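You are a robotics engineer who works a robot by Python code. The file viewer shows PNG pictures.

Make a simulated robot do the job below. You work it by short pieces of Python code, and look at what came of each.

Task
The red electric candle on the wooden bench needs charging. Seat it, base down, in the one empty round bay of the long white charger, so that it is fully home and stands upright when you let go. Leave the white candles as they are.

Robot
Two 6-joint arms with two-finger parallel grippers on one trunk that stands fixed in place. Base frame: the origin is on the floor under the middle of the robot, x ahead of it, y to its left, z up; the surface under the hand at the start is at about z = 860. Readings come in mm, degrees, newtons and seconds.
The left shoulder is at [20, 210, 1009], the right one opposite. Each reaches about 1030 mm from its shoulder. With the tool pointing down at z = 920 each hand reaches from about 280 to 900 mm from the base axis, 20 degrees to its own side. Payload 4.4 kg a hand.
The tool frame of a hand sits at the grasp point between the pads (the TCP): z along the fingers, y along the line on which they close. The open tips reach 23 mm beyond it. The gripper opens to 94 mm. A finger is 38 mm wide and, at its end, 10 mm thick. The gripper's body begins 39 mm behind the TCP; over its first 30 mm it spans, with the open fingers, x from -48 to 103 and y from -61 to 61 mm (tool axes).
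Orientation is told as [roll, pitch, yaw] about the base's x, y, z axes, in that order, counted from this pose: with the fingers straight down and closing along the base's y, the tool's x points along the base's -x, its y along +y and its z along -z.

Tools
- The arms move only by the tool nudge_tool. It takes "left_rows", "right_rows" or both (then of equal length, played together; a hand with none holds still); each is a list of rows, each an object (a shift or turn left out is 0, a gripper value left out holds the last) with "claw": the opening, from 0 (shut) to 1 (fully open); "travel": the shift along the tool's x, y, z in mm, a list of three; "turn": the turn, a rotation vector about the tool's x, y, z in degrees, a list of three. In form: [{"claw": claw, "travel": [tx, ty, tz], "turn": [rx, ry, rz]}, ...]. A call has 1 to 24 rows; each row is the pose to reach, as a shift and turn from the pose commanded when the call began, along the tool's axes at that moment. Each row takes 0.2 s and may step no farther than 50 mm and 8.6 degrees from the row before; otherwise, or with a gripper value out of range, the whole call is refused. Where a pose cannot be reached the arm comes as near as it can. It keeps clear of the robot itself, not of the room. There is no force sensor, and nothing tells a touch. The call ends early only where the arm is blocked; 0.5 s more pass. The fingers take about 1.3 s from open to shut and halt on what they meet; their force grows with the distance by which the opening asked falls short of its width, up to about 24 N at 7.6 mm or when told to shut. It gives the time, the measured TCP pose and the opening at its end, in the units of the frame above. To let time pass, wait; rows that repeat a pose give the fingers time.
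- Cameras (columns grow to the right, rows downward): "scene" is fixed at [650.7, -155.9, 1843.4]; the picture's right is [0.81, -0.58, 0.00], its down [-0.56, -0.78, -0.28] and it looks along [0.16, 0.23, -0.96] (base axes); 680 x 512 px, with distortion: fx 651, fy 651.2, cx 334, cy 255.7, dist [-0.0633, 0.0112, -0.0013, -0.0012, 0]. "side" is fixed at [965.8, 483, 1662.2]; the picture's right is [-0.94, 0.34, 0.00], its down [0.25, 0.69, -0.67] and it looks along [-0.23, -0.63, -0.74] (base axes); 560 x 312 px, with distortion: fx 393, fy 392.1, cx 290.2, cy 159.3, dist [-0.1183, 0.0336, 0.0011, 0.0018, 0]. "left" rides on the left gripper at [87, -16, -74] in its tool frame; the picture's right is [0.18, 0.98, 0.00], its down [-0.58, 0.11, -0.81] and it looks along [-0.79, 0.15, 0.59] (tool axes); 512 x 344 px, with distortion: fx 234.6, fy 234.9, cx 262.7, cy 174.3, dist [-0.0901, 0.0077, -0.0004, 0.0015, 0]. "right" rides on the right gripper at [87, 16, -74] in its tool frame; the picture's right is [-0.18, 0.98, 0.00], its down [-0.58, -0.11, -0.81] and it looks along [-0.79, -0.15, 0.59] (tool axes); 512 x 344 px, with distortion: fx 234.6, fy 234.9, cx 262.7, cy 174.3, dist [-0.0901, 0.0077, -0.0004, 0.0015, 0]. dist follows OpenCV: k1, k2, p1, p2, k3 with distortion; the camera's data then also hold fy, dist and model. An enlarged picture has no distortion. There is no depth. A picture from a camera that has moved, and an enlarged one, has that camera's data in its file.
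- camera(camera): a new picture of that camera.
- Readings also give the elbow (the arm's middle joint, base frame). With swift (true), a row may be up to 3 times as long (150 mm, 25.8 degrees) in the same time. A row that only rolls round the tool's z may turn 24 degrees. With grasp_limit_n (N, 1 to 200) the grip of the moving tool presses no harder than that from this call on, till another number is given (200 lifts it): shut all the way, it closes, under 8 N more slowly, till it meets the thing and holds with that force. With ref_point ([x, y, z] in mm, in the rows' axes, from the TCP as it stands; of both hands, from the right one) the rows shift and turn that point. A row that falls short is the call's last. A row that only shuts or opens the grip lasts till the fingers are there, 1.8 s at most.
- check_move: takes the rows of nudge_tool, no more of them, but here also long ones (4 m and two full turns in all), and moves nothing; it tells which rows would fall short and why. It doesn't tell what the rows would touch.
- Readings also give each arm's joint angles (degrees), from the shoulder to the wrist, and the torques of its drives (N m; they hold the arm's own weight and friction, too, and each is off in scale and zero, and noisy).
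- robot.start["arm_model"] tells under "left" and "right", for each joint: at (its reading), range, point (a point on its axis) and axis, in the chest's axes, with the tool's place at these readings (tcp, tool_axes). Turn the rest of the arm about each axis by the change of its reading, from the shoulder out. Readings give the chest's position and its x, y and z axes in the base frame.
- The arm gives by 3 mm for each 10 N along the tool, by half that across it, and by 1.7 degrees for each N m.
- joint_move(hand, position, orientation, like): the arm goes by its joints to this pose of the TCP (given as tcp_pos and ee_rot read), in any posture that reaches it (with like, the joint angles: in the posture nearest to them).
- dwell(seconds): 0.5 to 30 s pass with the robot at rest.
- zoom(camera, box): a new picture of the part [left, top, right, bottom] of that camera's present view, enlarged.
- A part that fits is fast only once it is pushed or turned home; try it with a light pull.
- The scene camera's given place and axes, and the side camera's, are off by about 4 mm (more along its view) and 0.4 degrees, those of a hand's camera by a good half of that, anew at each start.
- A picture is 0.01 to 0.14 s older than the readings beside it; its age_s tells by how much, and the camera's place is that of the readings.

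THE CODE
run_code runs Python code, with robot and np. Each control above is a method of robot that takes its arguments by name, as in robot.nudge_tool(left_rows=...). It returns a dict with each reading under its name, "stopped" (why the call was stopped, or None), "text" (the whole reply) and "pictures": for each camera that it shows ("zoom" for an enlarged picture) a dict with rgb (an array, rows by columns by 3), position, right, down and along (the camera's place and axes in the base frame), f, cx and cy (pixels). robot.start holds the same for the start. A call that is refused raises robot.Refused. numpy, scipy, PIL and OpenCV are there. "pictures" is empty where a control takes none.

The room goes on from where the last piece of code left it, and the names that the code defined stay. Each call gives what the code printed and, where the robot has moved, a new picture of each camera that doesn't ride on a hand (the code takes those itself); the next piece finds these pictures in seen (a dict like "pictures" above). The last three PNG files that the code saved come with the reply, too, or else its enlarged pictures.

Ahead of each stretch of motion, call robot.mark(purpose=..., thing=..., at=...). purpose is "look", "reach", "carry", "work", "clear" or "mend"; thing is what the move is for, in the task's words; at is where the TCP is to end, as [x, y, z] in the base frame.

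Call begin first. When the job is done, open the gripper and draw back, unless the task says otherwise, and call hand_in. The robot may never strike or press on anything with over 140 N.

Request:
begin()

```text
The code runs in /workdir/runs/start0.
t: 0.0
left_tcp_pos: [633.4, 306.6, 1136.0]
left_ee_rot: [-0.1, 0.0, 0.0]
left_grip_width: 93.8
left_joint angles: [-7.4, 26.2, 0.0, 86.8, -20.9, 71.0, 14.9]
left_joint torques: [-14.45, -27.47, 0.47, -8.27, -0.98, -0.15, 0.2]
left_elbow: [260.5, 317.2, 1397.8]
right_tcp_pos: [535.0, -272.7, 1137.5]
right_ee_rot: [-0.1, 0.0, 0.1]
right_grip_width: 94.0
right_joint angles: [-12.4, 14.8, 0.0, 106.0, -21.7, 65.2, 22.6]
right_joint torques: [-8.78, -18.59, 0.14, -10.04, -0.96, 0.09, 0.03]
right_elbow: [175.7, -327.7, 1434.9]
chest position: [0.0, -0.4, 1009.7]
chest axes: [[1.0, 0.0, 0.0], [0.0, 1.0, 0.0], [0.0, 0.0, 1.0]]
at 0 s; pictures: scene, side
```

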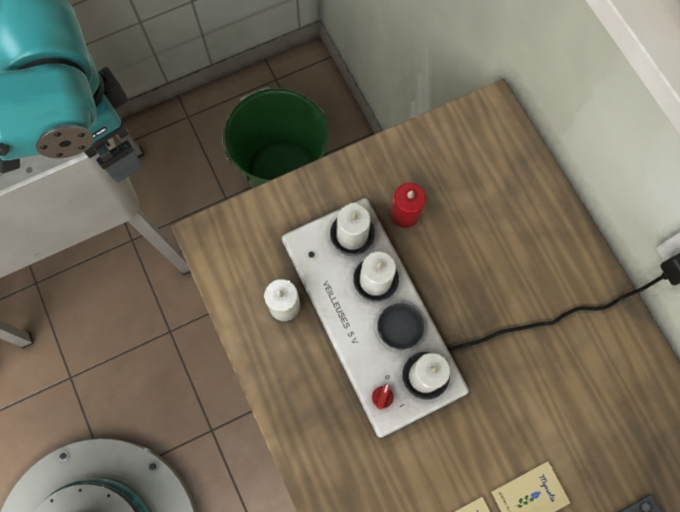

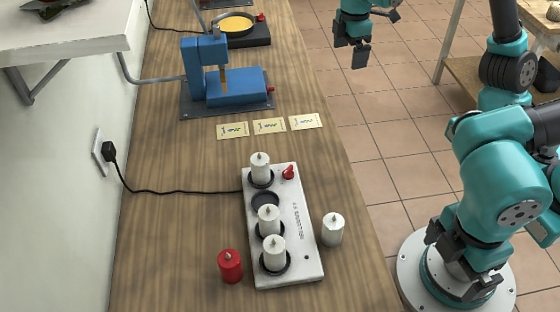

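```python
print(robot.start.keys())
print(robot.start['arm_model'])
from PIL import Image
import cv2
Z={}
Z['s1']=robot.zoom(camera='scene',box=[360,165,460,240])['pictures']['zoom']
Z['s2']=robot.zoom(camera='scene',box=[350,280,470,370])['pictures']['zoom']
Z['d1']=robot.zoom(camera='side',box=[200,170,360,300])['pictures']['zoom']
for k,v in Z.items():
    print(k,{a:(b if a!='rgb' else b.shape) for a,b in v.items()})
    Image.fromarray(v['rgb']).save(k+'.png')
```

```text
dict_keys(['stopped', 'text', 't', 'left_tcp_pos', 'left_ee_rot', 'left_grip_width', 'left_joint angles', 'left_joint torques', 'left_elbow', 'right_tcp_pos', 'right_ee_rot', 'right_grip_width', 'right_joint angles', 'right_joint torques', 'right_elbow', 'chest position', 'chest axes', 'pictures', 'arm_model'])
{'left': {'at': [-7.37, 26.15, 0.0, 86.8, -20.94, 70.95, 14.93], 'range': [[-129.0, 129.0], [-84.0, 118.0], [0.0, 0.0], [2.0, 147.0], [-164.0, 164.0], [-115.0, 115.0], [-172.0, 172.0]], 'point': [[20.0, 148.4, -167.7], [20.0, 209.6, 0.0], [81.3, 245.4, 121.0], [260.9, 318.1, 388.0], [385.0, 300.1, 385.5], [633.3, 306.8, 303.3], [633.2, 306.6, 233.3]], 'axis': [[0.0, 0.3429, 0.9394], [0.1282, 0.9316, -0.3401], [0.0, 0.0, 0.0], [0.1282, 0.9316, -0.3401], [-0.9132, 0.2446, 0.3258], [0.258, 0.9662, -0.0023], [0.0001, 0.0024, 1.0]], 'slides': [False, False, False, False, False, False, False], 'tcp': [633.2, 306.3, 126.3], 'tool_axes': [[-1.0, 0.0004, 0.0001], [0.0004, 1.0, -0.0024], [-0.0001, -0.0024, -1.0]]}, 'right': {'at': [-12.36, 14.85, 0.0, 106.04, -21.65, 65.22, 22.57], 'range': [[-129.0, 129.0], [-84.0, 118.0], [0.0, 0.0], [2.0, 147.0], [-164.0, 164.0], [-115.0, 115.0], [-172.0, 172.0]], 'point': [[20.0, -148.4, -167.7], [20.0, -209.6, 0.0], [55.1, -248.9, 130.0], [175.8, -328.9, 426.4],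 [295.7, -295.5, 411.3], [534.0, -272.9, 305.7], [534.0, -272.9, 235.7]], 'axis': [[0.0, 0.3429, -0.9394], [-0.214, 0.9176, 0.335], [0.0, 0.0, 0.0], [-0.214, 0.9176, 0.335], [0.8383, 0.3485, -0.4192], [-0.3839, 0.9234, 0.0], [0.0, 0.0, -1.0]], 'slides': [False, False, False, False, False, False, False], 'tcp': [534.0, -272.9, 128.7], 'tool_axes': [[-1.0, 0.0, 0.0], [0.0, 1.0, 0.0], [0.0, 0.0, -1.0]]}}
s1 {'position': array([ 650.7, -155.9, 1843.4]), 'right': array([ 0.8113, -0.5846,  0.    ]), 'down': array([-0.5609, -0.7784, -0.282 ]), 'along': array([ 0.1649,  0.2288, -0.9594]), 'f': 4403.3, 'cx': -176.0, 'cy': 617.4, 'age_s': 0.036, 'rgb': (513, 680, 3)}
s2 {'position': array([ 650.7, -155.9, 1843.4]), 'right': array([ 0.8113, -0.5846,  0.    ]), 'down': array([-0.5609, -0.7784, -0.282 ]), 'along': array([ 0.1649,  0.2288, -0.9594]), 'f': 3664.8, 'cx': -90.4, 'cy': -135.5, 'age_s': 0.036, 'rgb': (513, 680, 3)}
d1 {'position': array([ 965.8,  483. , 1662.2]), 'right': array([-0.9409,  0.3388,  0.    ]), 'down': array([ 0.25  ,  0.6944, -0.6748]), 'along': array([-0.2286, -0.6349, -0.738 ]), 'f': 919.3, 'cx': 304.9, 'cy': -25.1, 'age_s': 0.015, 'rgb': (312, 560, 3)}
at 0 s; pictures: s1.png, s2.png, d1.png
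```

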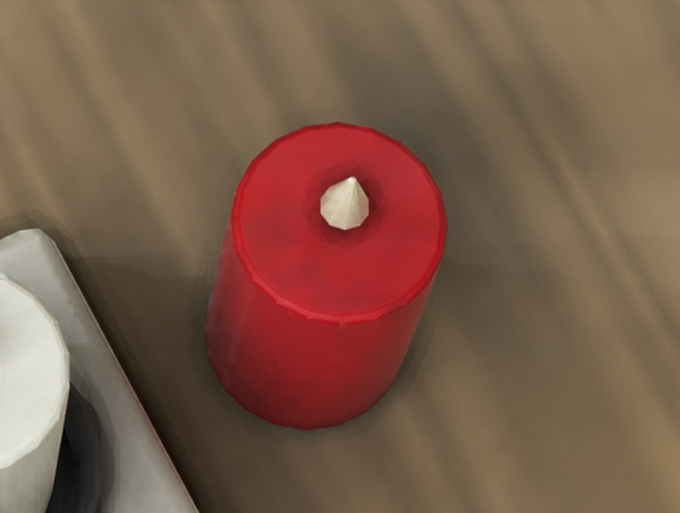

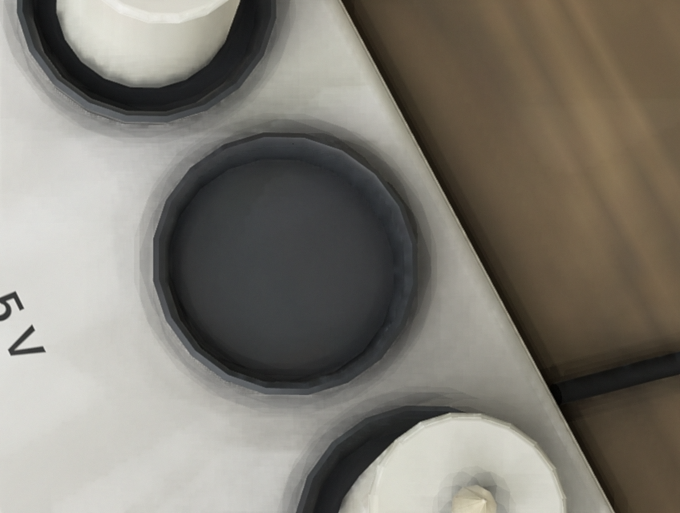

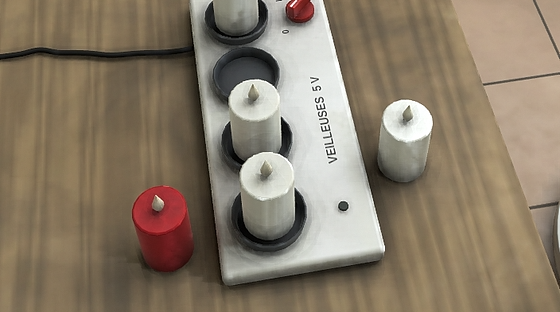

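```python
Z['d2']=robot.zoom(camera='side',box=[186,240,279,292])['pictures']['zoom']
Z['d3']=robot.zoom(camera='side',box=[218,180,311,232])['pictures']['zoom']
Z['s3']=robot.zoom(camera='scene',box=[250,170,490,440])['pictures']['zoom']
for k in ['d2','d3','s3']:
    v=Z[k]
    print(k,{a:(b if a!='rgb' else b.shape) for a,b in v.items()})
    im=Image.fromarray(v['rgb'])
    im.resize((im.width*2,im.height*2),Image.LANCZOS).save(k+'.png')
```

```text
d2 {'position': array([ 965.8,  483. , 1662.2]), 'right': array([-0.9409,  0.3388,  0.    ]), 'down': array([ 0.25  ,  0.6944, -0.6748]), 'along': array([-0.2286, -0.6349, -0.738 ]), 'f': 2241.7, 'cx': 616.3, 'cy': -463.5, 'age_s': 0.015, 'rgb': (312, 560, 3)}
d3 {'position': array([ 965.8,  483. , 1662.2]), 'right': array([-0.9409,  0.3388,  0.    ]), 'down': array([ 0.25  ,  0.6944, -0.6748]), 'along': array([-0.2286, -0.6349, -0.738 ]), 'f': 2325.7, 'cx': 434.0, 'cy': -122.8, 'age_s': 0.015, 'rgb': (312, 560, 3)}
s3 {'position': array([ 650.7, -155.9, 1843.4]), 'right': array([ 0.8113, -0.5846,  0.    ]), 'down': array([-0.5609, -0.7784, -0.282 ]), 'along': array([ 0.1649,  0.2288, -0.9594]), 'f': 1227.3, 'cx': 270.9, 'cy': 162.0, 'age_s': 0.036, 'rgb': (513, 680, 3)}
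at 0 s; pictures: d2.png, d3.png, s3.png
```

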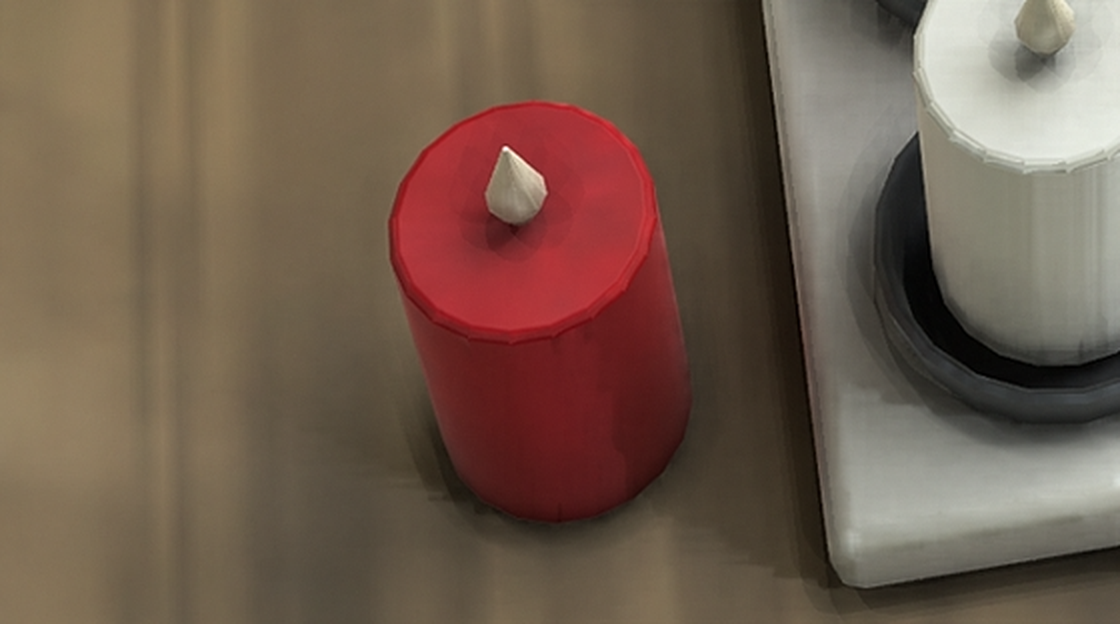

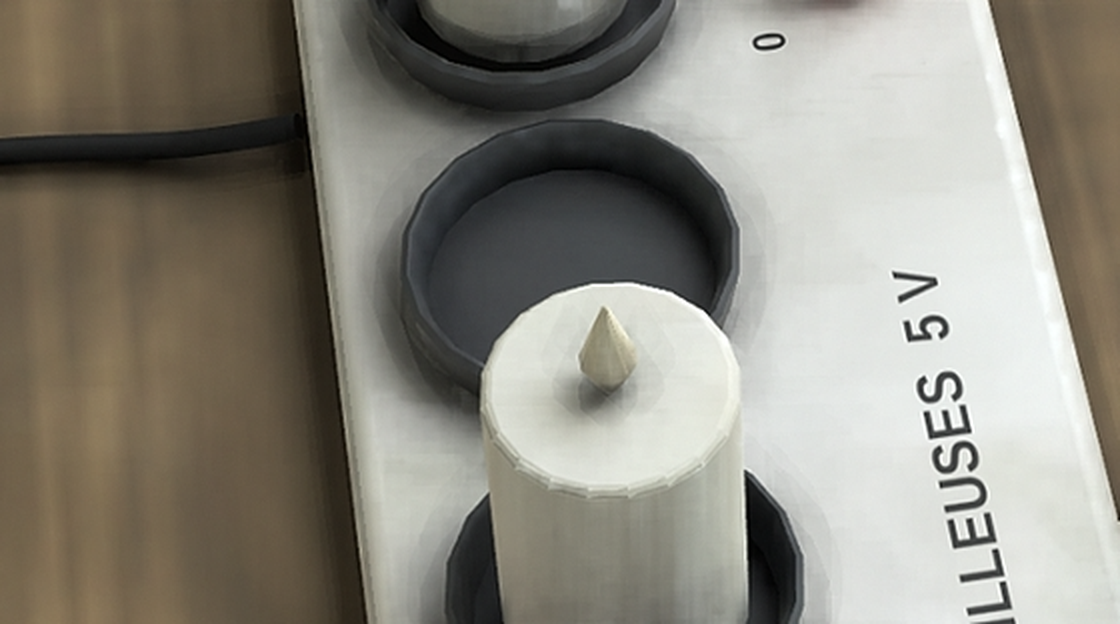

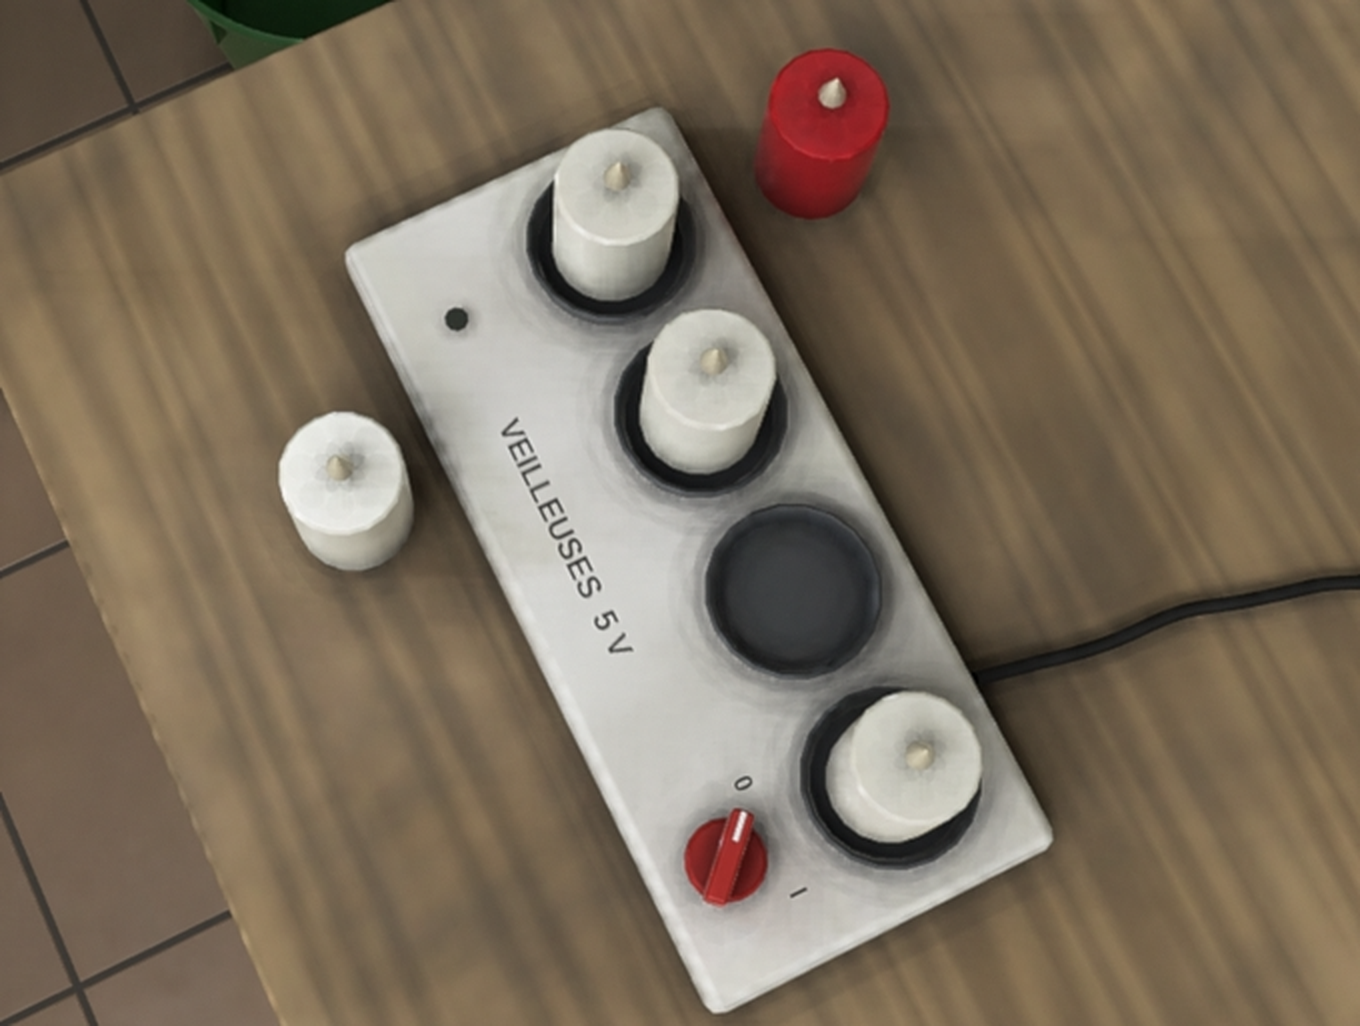

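```python
def ray(p,u,v):
    d=np.array(p['along'])+np.array(p['right'])*(u-p['cx'])/p['f']+np.array(p['down'])*(v-p['cy'])/p['f']
    return np.array(p['position'],float),d/np.linalg.norm(d)
def tri(*rs):
    A=np.zeros((3,3));b=np.zeros(3)
    for o,d in rs:
        M=np.eye(3)-np.outer(d,d);A+=M;b+=M@o
    x=np.linalg.solve(A,b)
    return x.round(1),[round(float(np.linalg.norm(np.cross(x-o,d))),1) for o,d in rs]
def onz(r,z):
    o,d=r;return o+d*(z-o[2])/d[2]
def proj(p,X):
    d=np.array(X,float)-np.array(p['position']);z=d@np.array(p['along'])
    return np.stack([p['cx']+p['f']*(d@np.array(p['right']))/z,p['cy']+p['f']*(d@np.array(p['down']))/z],-1)
def h(u,v): return (u-.5)/2,(v-.5)/2
print('red tip',tri(ray(Z['s1'],352,177),ray(Z['d2'],*h(505,147))))
print('red top',tri(ray(Z['s1'],339,222),ray(Z['d2'],*h(523,221))))
print('bay rim',tri(ray(Z['s2'],285,263),ray(Z['d3'],*h(571,254))))
print('w2 tip',tri(ray(Z['s3'],*h(716,347)),ray(Z['d3'],*h(605,307))))
print('w2 top',tri(ray(Z['s3'],*h(710,369)),ray(Z['d3'],*h(611,389))))
print('0',tri(ray(Z['s3'],*h(743,783)),ray(Z['d3'],*h(769,42))))
print('led',tri(ray(Z['s3'],*h(456,319)),ray(Z['d1'],343,206)))
print('w1 tip',tri(ray(Z['s3'],*h(619,161)),ray(Z['d1'],266,160)))
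print('w0 tip',tri(ray(Z['s3'],*h(338,455)),ray(Z['d1'],409,105)))
from scipy.optimize import least_squares
def circ(p,pts,z):
    P=np.array([onz(ray(p,u,v),z)[:2] for u,v in pts])
    r=least_squares(lambda q:np.linalg.norm(P-q[:2],axis=1)-q[2],[*P.mean(0),25])
    return r.x.round(1),np.abs(r.fun).max().round(2)
redtop_s=[(339,123),(447,225),(341,323),(231,222),(254,160),(414,151),(409,300),(257,285)]
redtop_d=[h(*q) for q in [(535,101),(657,200),(510,343),(389,230),(424,150),(620,129),(592,321),(415,304)]]
redbot_s=[(206,345),(220,387),(254,416),(305,429),(353,418),(391,387)]
redbot_d=[h(*q) for q in [(456,473),(490,505),(558,522),(625,505),(665,472),(690,420)]]
for z in [920,925,930,935]: print(z,circ(Z['s1'],redtop_s,z),circ(Z['d2'],redtop_d,z))
for z in [850,855,860,865]: print(z,circ(Z['s1'],redbot_s,z),circ(Z['d2'],redbot_d,z))
rim_s=[(280,132),(417,265),(290,394),(153,260),(196,165),(376,167),(377,356),(189,351)]
rim_d=[h(*q) for q in [(570,119),(740,240),(402,260),(458,157),(690,153),(430,335),(727,300)]]
for z in [885,890,895,900,905]: print(z,circ(Z['s2'],rim_s,z),circ(Z['d3'],rim_d,z))
```

```text
red tip (array([954. ,  70.3, 953.9]), [0.8, 0.8])
red top (array([954. ,  70.3, 927.3]), [0.9, 0.9])
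bay rim (array([830.8, -74.2, 886.8]), [0.6, 0.6])
w2 tip (array([845. ,   6.1, 980.2]), [0.6, 0.6])
w2 top (array([844.4,   5.5, 953.3]), [0.3, 0.3])
0 (array([ 771.3, -121.7,  875.7]), [0.3, 0.3])
led (array([789.1,  97.1, 877.7]), [0.3, 0.3])
w1 tip (array([858.6,  85.2, 980.5]), [0.9, 0.9])
w0 tip (array([711.8,  59.7, 954.5]), [0.6, 0.6])
920 (array([957.4,  71.8,  24.1]), np.float64(0.29)) (array([952.9,  66.5,  24.3]), np.float64(0.22))
925 (array([955.7,  70.5,  24. ]), np.float64(0.28)) (array([953. ,  69.3,  24.1]), np.float64(0.21))
930 (array([954.1,  69.3,  23.9]), np.float64(0.28)) (array([953.1,  72.1,  24. ]), np.float64(0.21))
935 (array([952.4,  68.1,  23.7]), np.float64(0.28)) (array([953.2,  74.9,  23.8]), np.float64(0.21))
850 (array([956.1,  71. ,  24. ]), np.float64(0.39)) (array([953. ,  67.9,  24.4]), np.float64(0.21))
855 (array([954.6,  69.9,  23.9]), np.float64(0.39)) (array([953.1,  70.5,  24.2]), np.float64(0.21))
860 (array([953. ,  68.8,  23.8]), np.float64(0.39)) (array([953.1,  73. ,  24.1]), np.float64(0.21))
865 (array([951.5,  67.6,  23.7]), np.float64(0.39)) (array([953.2,  75.6,  23.9]), np.float64(0.21))
885 (array([832.1, -73.9,  34.9]), np.float64(0.59)) (array([829.8, -75.8,  34.8]), np.float64(0.19))
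890 (array([831.1, -74.3,  34.7]), np.float64(0.59)) (array([830.7, -72.2,  34.6]), np.float64(0.19))
895 (array([830.2, -74.8,  34.5]), np.float64(0.59)) (array([831.5, -68.6,  34.3]), np.float64(0.19))
900 (array([829.2, -75.2,  34.4]), np.float64(0.58)) (array([832.4, -65. ,  34.1]), np.float64(0.19))
905 (array([828.3, -75.6,  34.2]), np.float64(0.58)) (array([833.3, -61.4,  33.9]), np.float64(0.19))
at 0 s; pictures: none, as the robot has not moved
```

```python
Z['g1']=robot.zoom(camera='side',box=[310,0,430,80])['pictures']['zoom']
Z['g2']=robot.zoom(camera='side',box=[400,170,560,312])['pictures']['zoom']
Z['g3']=robot.zoom(camera='scene',box=[0,40,180,200])['pictures']['zoom']
for k in ['g1','g2','g3']:
    v=Z[k]
    im=Image.fromarray(v['rgb'])
    im.resize((im.width*2,im.height*2),Image.LANCZOS).save(k+'.png')
```

```text
at 0 s; pictures: g1.png, g2.png, g3.png
```

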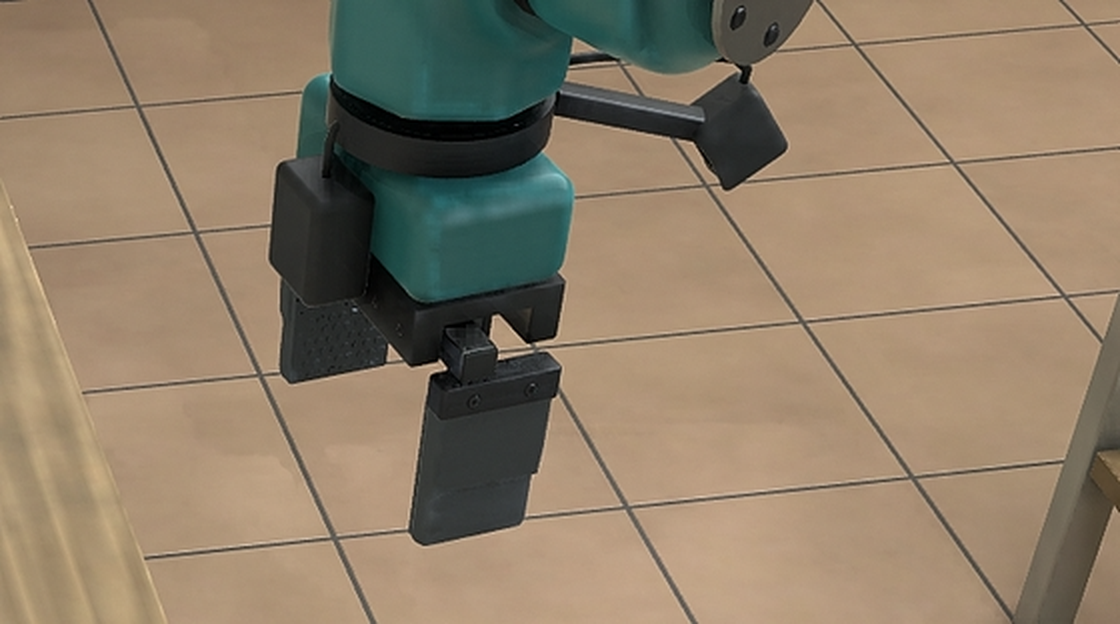

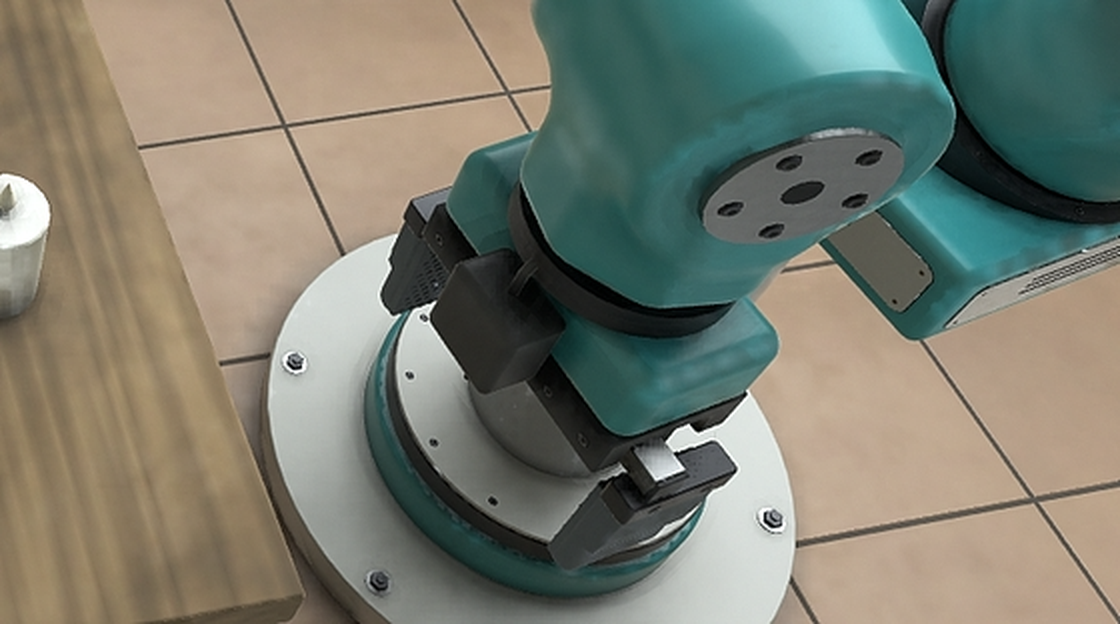

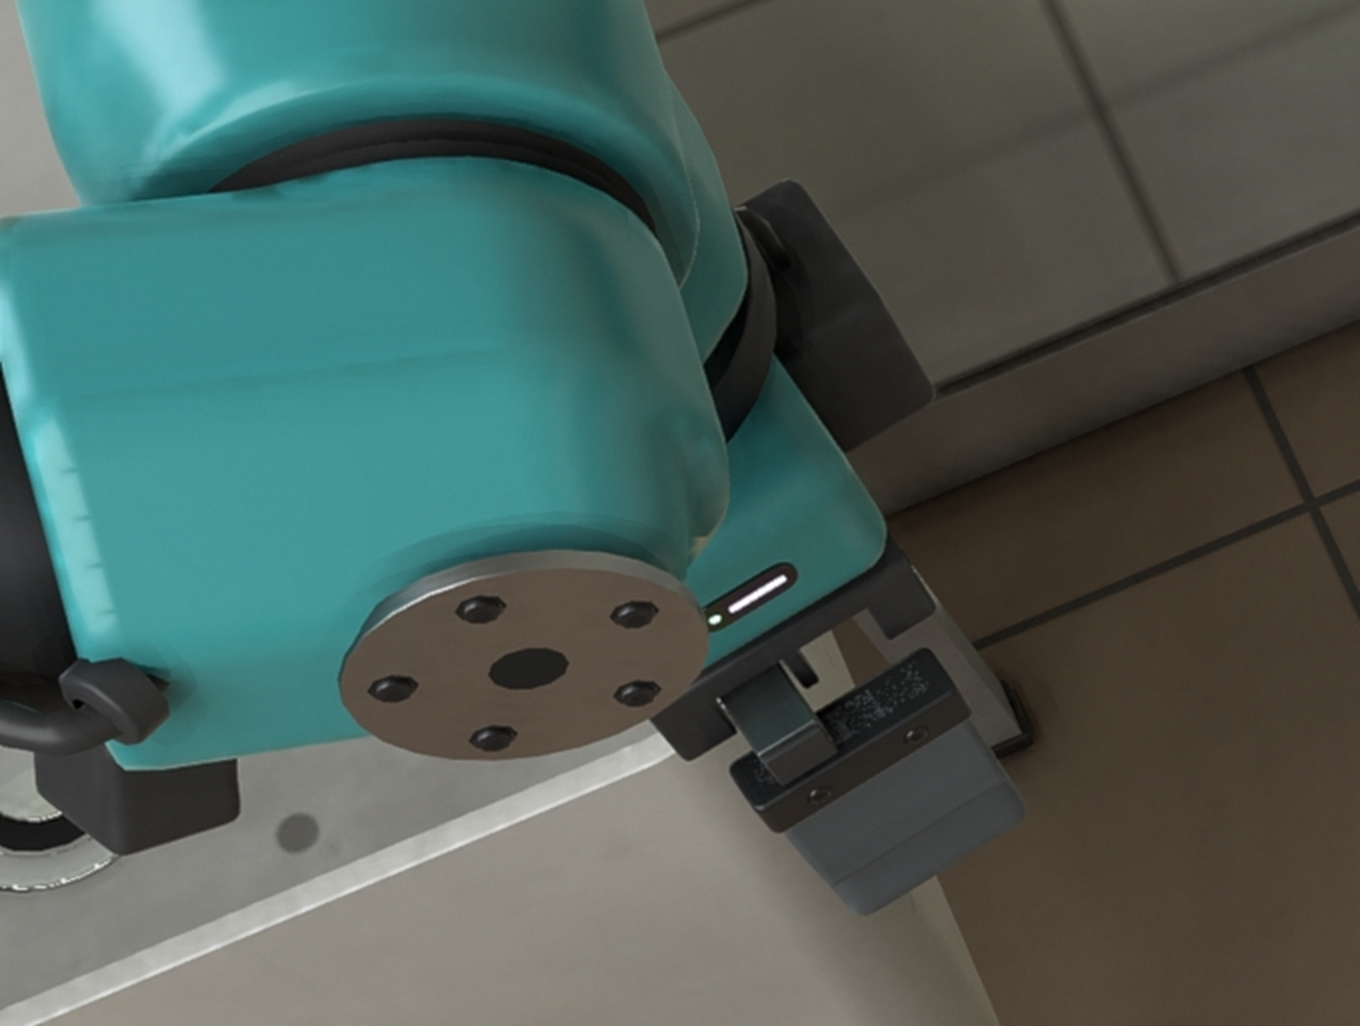

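```python
for c in ['left','right']:
    v=robot.camera(camera=c)['pictures'][c]
    Z['h'+c]=v
    print({a:(b if a!='rgb' else b.shape) for a,b in v.items()})
    im=Image.fromarray(v['rgb'])
    im.resize((im.width*2,im.height*2),Image.LANCZOS).save('h'+c+'.png')
```

```text
{'position': array([ 547.2,  290.3, 1208.2]), 'right': array([-0.1835,  0.983 , -0.0018]), 'down': array([0.5824, 0.1102, 0.8054]), 'along': array([ 0.7919,  0.1467, -0.5927]), 'f': 234.6, 'cx': 262.7, 'cy': 174.3, 'fy': 234.9, 'dist': array([-0.0901,  0.0077, -0.0004,  0.0015,  0.    ]), 'model': 'radial', 'age_s': 0.042, 'rgb': (344, 512, 3)}
{'position': array([ 446.7, -256.8, 1211.7]), 'right': array([1.839e-01, 9.829e-01, 2.000e-04]), 'down': array([ 0.5808, -0.1088,  0.8067]), 'along': array([ 0.793 , -0.1481, -0.5909]), 'f': 234.6, 'cx': 262.7, 'cy': 174.3, 'fy': 234.9, 'dist': array([-0.0901,  0.0077, -0.0004,  0.0015,  0.    ]), 'model': 'radial', 'age_s': 0.021, 'rgb': (344, 512, 3)}
at 0 s; pictures: hleft.png, hright.png
```

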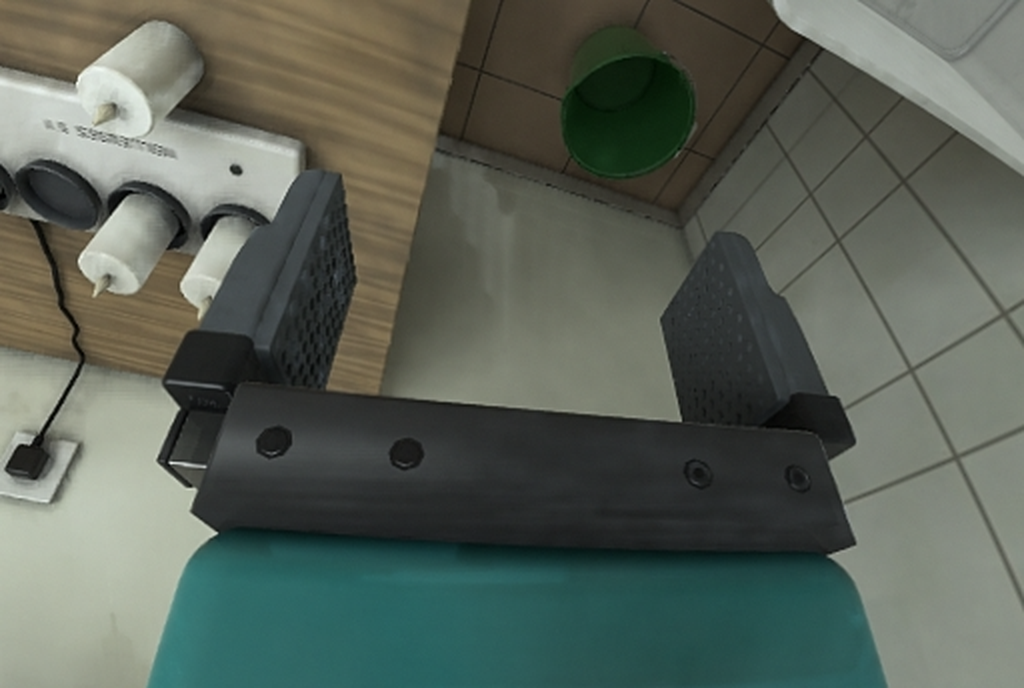

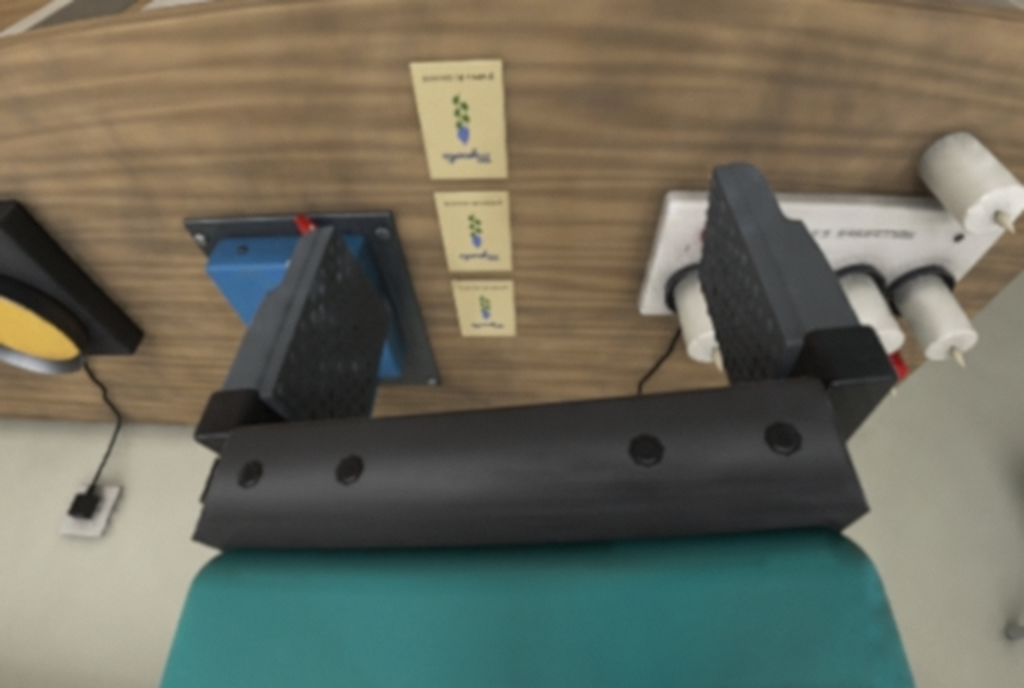

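```python
from scipy.spatial.transform import Rotation as Ro
AM=robot.start['arm_model']['left']
chest=np.array(robot.start['chest position'])
q0=np.array(AM['at']);PT=np.array(AM['point']);AX=np.array(AM['axis']);RG=np.array(AM['range'])
IDX=[0,1,3,4,5,6]
def fk(q,full=False):
    R=np.eye(3);t=np.zeros(3);pts=[]
    for i in IDX:
        pts.append(R@PT[i]+t+chest)
        a=AX[i]/np.linalg.norm(AX[i])
        Ri=Ro.from_rotvec(a*np.radians(q[i]-q0[i])).as_matrix()
        t=t+R@(PT[i]-Ri@PT[i]);R=R@Ri
    p=R@np.array(AM['tcp'])+t+chest
    Rt=R@Ro.from_matrix(np.array(AM['tool_axes']).T).as_matrix()
    return (p,Rt,np.array(pts)) if full else (p,Rt)
def ik(p,R,qs):
    def f(x):
        q=np.zeros(7);q[IDX]=x
        pp,RR=fk(q)
        return np.r_[pp-p,200*Ro.from_matrix(RR@R.T).as_rotvec()]
    r=least_squares(f,np.array(qs)[IDX],method='lm')
    q=np.zeros(7);q[IDX]=r.x
    return q,np.linalg.norm(r.fun)
R0=np.diag([-1.,1,-1])
def Rof(rpy): return Ro.from_euler('xyz',rpy,degrees=True).as_matrix()@R0
def rpyof(R): return Ro.from_matrix(R@R0.T).as_euler('xyz',degrees=True)
def lean(th,ph,flip):
    R=Ro.from_euler('z',ph,degrees=True).as_matrix()@Ro.from_euler('y',-th,degrees=True).as_matrix()@R0
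    return R@np.diag([-1.,-1,1]) if flip else R
def box(x,y,z,s=4):
    g=[np.linspace(a,b,max(2,int((b-a)/s)+1)) for a,b in (x,y,z)]
    return np.array(np.meshgrid(*g)).reshape(3,-1).T
def cyl(r,z0,z1):
    a=np.radians(np.arange(0,360,8));return np.array([[r*np.cos(t),r*np.sin(t),z] for t in a for z in np.arange(z0,z1,5)])
def hand(w):
    P={'fing':np.vstack([box((-19,19),(w/2,w/2+11),(0,23)),box((-19,19),(-w/2-11,-w/2),(0,23)),box((-20,20),(w/2,w/2+15),(-50,0)),box((-20,20),(-w/2-15,-w/2),(-50,0))]),
       'body':box((-27,27),(-50,50),(-100,-39)),
       'box':box((-48,-25),(-22,22),(-100,-45)),
       'cam':np.vstack([box((68,106),(-35,3),(-100,-55)),box((30,90),(-24,0),(-112,-80))]),
       'wrist':cyl(48,-220,-95)}
    return P
W=[(858.6,85.2,953.5),(844.5,5.7,953.5),(817,-154,953.5),(711.8,59.7,927.5)]
def dcyl(P,c,r,zt):
    a=np.linalg.norm(P[:,:2]-np.array(c[:2]),axis=1)-r;b=P[:,2]-zt
    return np.where((a>0)&(b>0),np.hypot(a,b),np.maximum(a,b)).min()
def clear(p,R,w):
    out={}
    for k,P in hand(w).items():
        Q=P@R.T+p
        out[k]=round(float(min(min(dcyl(Q,c,24.5,c[2]),dcyl(Q,c,6,c[2]+27)) for c in W)),0)
    return out
for flip in [1,0]:
  for th in [35,40,45,50,55]:
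    for ph in [-10,-25,-35,-45,-55]:
        R=lean(th,ph,flip);p=np.array([954,70,926.])
        q,e=ik(p,R,[-20,70,0,30,0,40,170*flip])
        if e<1: print(flip,th,ph,q.round(0),clear(p,R,75))
```

```text
1 35 -10 [-14.  79.   0.  27. -27.  45. 191.] {'fing': 35.0, 'body': 16.0, 'box': -4.0, 'cam': 73.0, 'wrist': -0.0}
1 40 -10 [-13.  74.   0.  41. -34.  32. 200.] {'fing': 33.0, 'body': 7.0, 'box': -7.0, 'cam': 64.0, 'wrist': -1.0}
1 40 -25 [-12.  76.   0.  31. -12.  39. 167.] {'fing': 22.0, 'body': 5.0, 'box': -8.0, 'cam': 66.0, 'wrist': -3.0}
1 40 -35 [-11.  83.   0.  12.  -1.  53. 150.] {'fing': 15.0, 'body': 1.0, 'box': -4.0, 'cam': 70.0, 'wrist': 3.0}
1 45 -10 [-12.  71.   0.  51. -46.  22. 212.] {'fing': 31.0, 'body': 1.0, 'box': -12.0, 'cam': 56.0, 'wrist': 2.0}
1 45 -25 [-11.  73.   0.  39. -11.  29. 167.] {'fing': 20.0, 'body': -3.0, 'box': -12.0, 'cam': 58.0, 'wrist': -0.0}
1 45 -35 [-10.  76.   0.  28.   3.  39. 147.] {'fing': 13.0, 'body': -6.0, 'box': -4.0, 'cam': 63.0, 'wrist': -1.0}
1 50 -10 [-10.  69.   0.  60. -75.  13. 239.] {'fing': 30.0, 'body': -3.0, 'box': -16.0, 'cam': 47.0, 'wrist': 0.0}
1 50 -25 [-11.  71.   0.  44.  -8.  21. 164.] {'fing': 19.0, 'body': -5.0, 'box': -16.0, 'cam': 50.0, 'wrist': 1.0}
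1 50 -35 [-10.  74.   0.  34.   9.  32. 141.] {'fing': 11.0, 'body': -5.0, 'box': -4.0, 'cam': 56.0, 'wrist': -3.0}
1 50 -45 [ -8.  80.   0.  19.  17.  47. 129.] {'fing': 3.0, 'body': -8.0, 'box': 10.0, 'cam': 63.0, 'wrist': 6.0}
1 55 -10 [  -6.   68.    0.   63. -115.    9.  277.] {'fing': 29.0, 'body': -5.0, 'box': -20.0, 'cam': 37.0, 'wrist': -9.0}
1 55 -25 [-11.  70.   0.  47.  -3.  14. 159.] {'fing': 17.0, 'body': -6.0, 'box': -20.0, 'cam': 43.0, 'wrist': -6.0}
1 55 -35 [ -9.  73.   0.  37.  18.  27. 133.] {'fing': 10.0, 'body': -9.0, 'box': -4.0, 'cam': 50.0, 'wrist': -2.0}
1 55 -45 [ -7.  77.   0.  25.  24.  41. 122.] {'fing': 2.0, 'body': -12.0, 'box': 10.0, 'cam': 58.0, 'wrist': 5.0}
0 35 -10 [-14.  79.   0.  28. -27.  45.  11.] {'fing': 35.0, 'body': 16.0, 'box': 68.0, 'cam': -23.0, 'wrist': -0.0}
0 40 -10 [-13.  74.   0.  41. -34.  32.  20.] {'fing': 33.0, 'body': 7.0, 'box': 59.0, 'cam': -24.0, 'wrist': -1.0}
0 40 -25 [-12.  76.   0.  31. -12.  39. -13.] {'fing': 22.0, 'body': 5.0, 'box': 57.0, 'cam': -24.0, 'wrist': -3.0}
0 40 -35 [-11.  83.   0.  12.  -1.  53. -30.] {'fing': 15.0, 'body': 1.0, 'box': 55.0, 'cam': -17.0, 'wrist': 2.0}
0 45 -10 [-12.  71.   0.  51. -46.  22.  32.] {'fing': 31.0, 'body': 1.0, 'box': 51.0, 'cam': -24.0, 'wrist': 2.0}
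0 45 -25 [-11.  73.   0.  39. -11.  29. -13.] {'fing': 20.0, 'body': -3.0, 'box': 48.0, 'cam': -24.0, 'wrist': -0.0}
0 45 -35 [-10.  76.   0.  28.   3.  39. -33.] {'fing': 13.0, 'body': -6.0, 'box': 47.0, 'cam': -17.0, 'wrist': -2.0}
0 50 -10 [-10.  69.   0.  60. -75.  13.  59.] {'fing': 30.0, 'body': -3.0, 'box': 42.0, 'cam': -24.0, 'wrist': 0.0}
0 50 -25 [-11.  71.   0.  44.  -8.  21. -16.] {'fing': 19.0, 'body': -5.0, 'box': 39.0, 'cam': -24.0, 'wrist': 0.0}
0 50 -35 [-10.  74.   0.  34.   9.  32. -39.] {'fing': 11.0, 'body': -5.0, 'box': 40.0, 'cam': -17.0, 'wrist': -3.0}
0 50 -45 [ -8.  80.   0.  18.  17.  47. -51.] {'fing': 3.0, 'body': -8.0, 'box': 43.0, 'cam': -1.0, 'wrist': 5.0}
0 55 -10 [  -6.   68.    0.   63. -115.    9.   97.] {'fing': 29.0, 'body': -5.0, 'box': 33.0, 'cam': -24.0, 'wrist': -9.0}
0 55 -25 [-11.  70.   0.  47.  -3.  14. -21.] {'fing': 17.0, 'body': -6.0, 'box': 31.0, 'cam': -24.0, 'wrist': -6.0}
0 55 -35 [ -9.  73.   0.  37.  18.  27. -47.] {'fing': 10.0, 'body': -9.0, 'box': 32.0, 'cam': -17.0, 'wrist': -1.0}
0 55 -45 [ -7.  77.   0.  25.  24.  41. -58.] {'fing': 2.0, 'body': -12.0, 'box': 38.0, 'cam': -2.0, 'wrist': 4.0}
at 0 s; pictures: none, as the robot has not moved
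```

```python
from PIL import ImageDraw
def edges(x,y,z):
    C=[(a,b,c) for a in x for b in y for c in z];E=[]
    for i in range(8):
        for j in range(i+1,8):
            if sum(C[i][k]!=C[j][k] for k in range(3))==1:E.append((C[i],C[j]))
    return E
def ring(r,z,c=(0,0)):
    a=np.radians(np.arange(0,361,10));P=[(c[0]+r*np.cos(t),c[1]+r*np.sin(t),z) for t in a];return list(zip(P[:-1],P[1:]))
def overlay(v,p,R,parts,name,s=2):
    im=Image.fromarray(v['rgb']);im=im.resize((im.width*s,im.height*s),Image.LANCZOS);d=ImageDraw.Draw(im)
    for col,E in parts:
        for a,b in E:
            uv=proj(v,np.array([a,b])@R.T+p)*s+(s-1)/2
            d.line([tuple(uv[0]),tuple(uv[1])],fill=col)
    im.save(name)
parts=[('yellow',edges((-48,-26),(-17,17),(-88,-52))),('red',edges((-24,24),(-47,47),(-54,-39))),('white',edges((-26,26),(-47,47),(-92,-54))),
 ('cyan',edges((-19,19),(47,57),(-39,23))+edges((-19,19),(-57,-47),(-39,23))),('magenta',ring(38,-95)+ring(38,-107)+ring(42,-140))]
st=robot.start
overlay(Z['g1'],np.array(st['right_tcp_pos']),Rof(st['right_ee_rot']),parts,'o1.png')
overlay(Z['g2'],np.array(st['left_tcp_pos']),Rof(st['left_ee_rot']),parts,'o2.png')
overlay(Z['g3'],np.array(st['left_tcp_pos']),Rof(st['left_ee_rot']),parts,'o3.png')
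```

```text
at 0 s; pictures: o1.png, o2.png, o3.png
```

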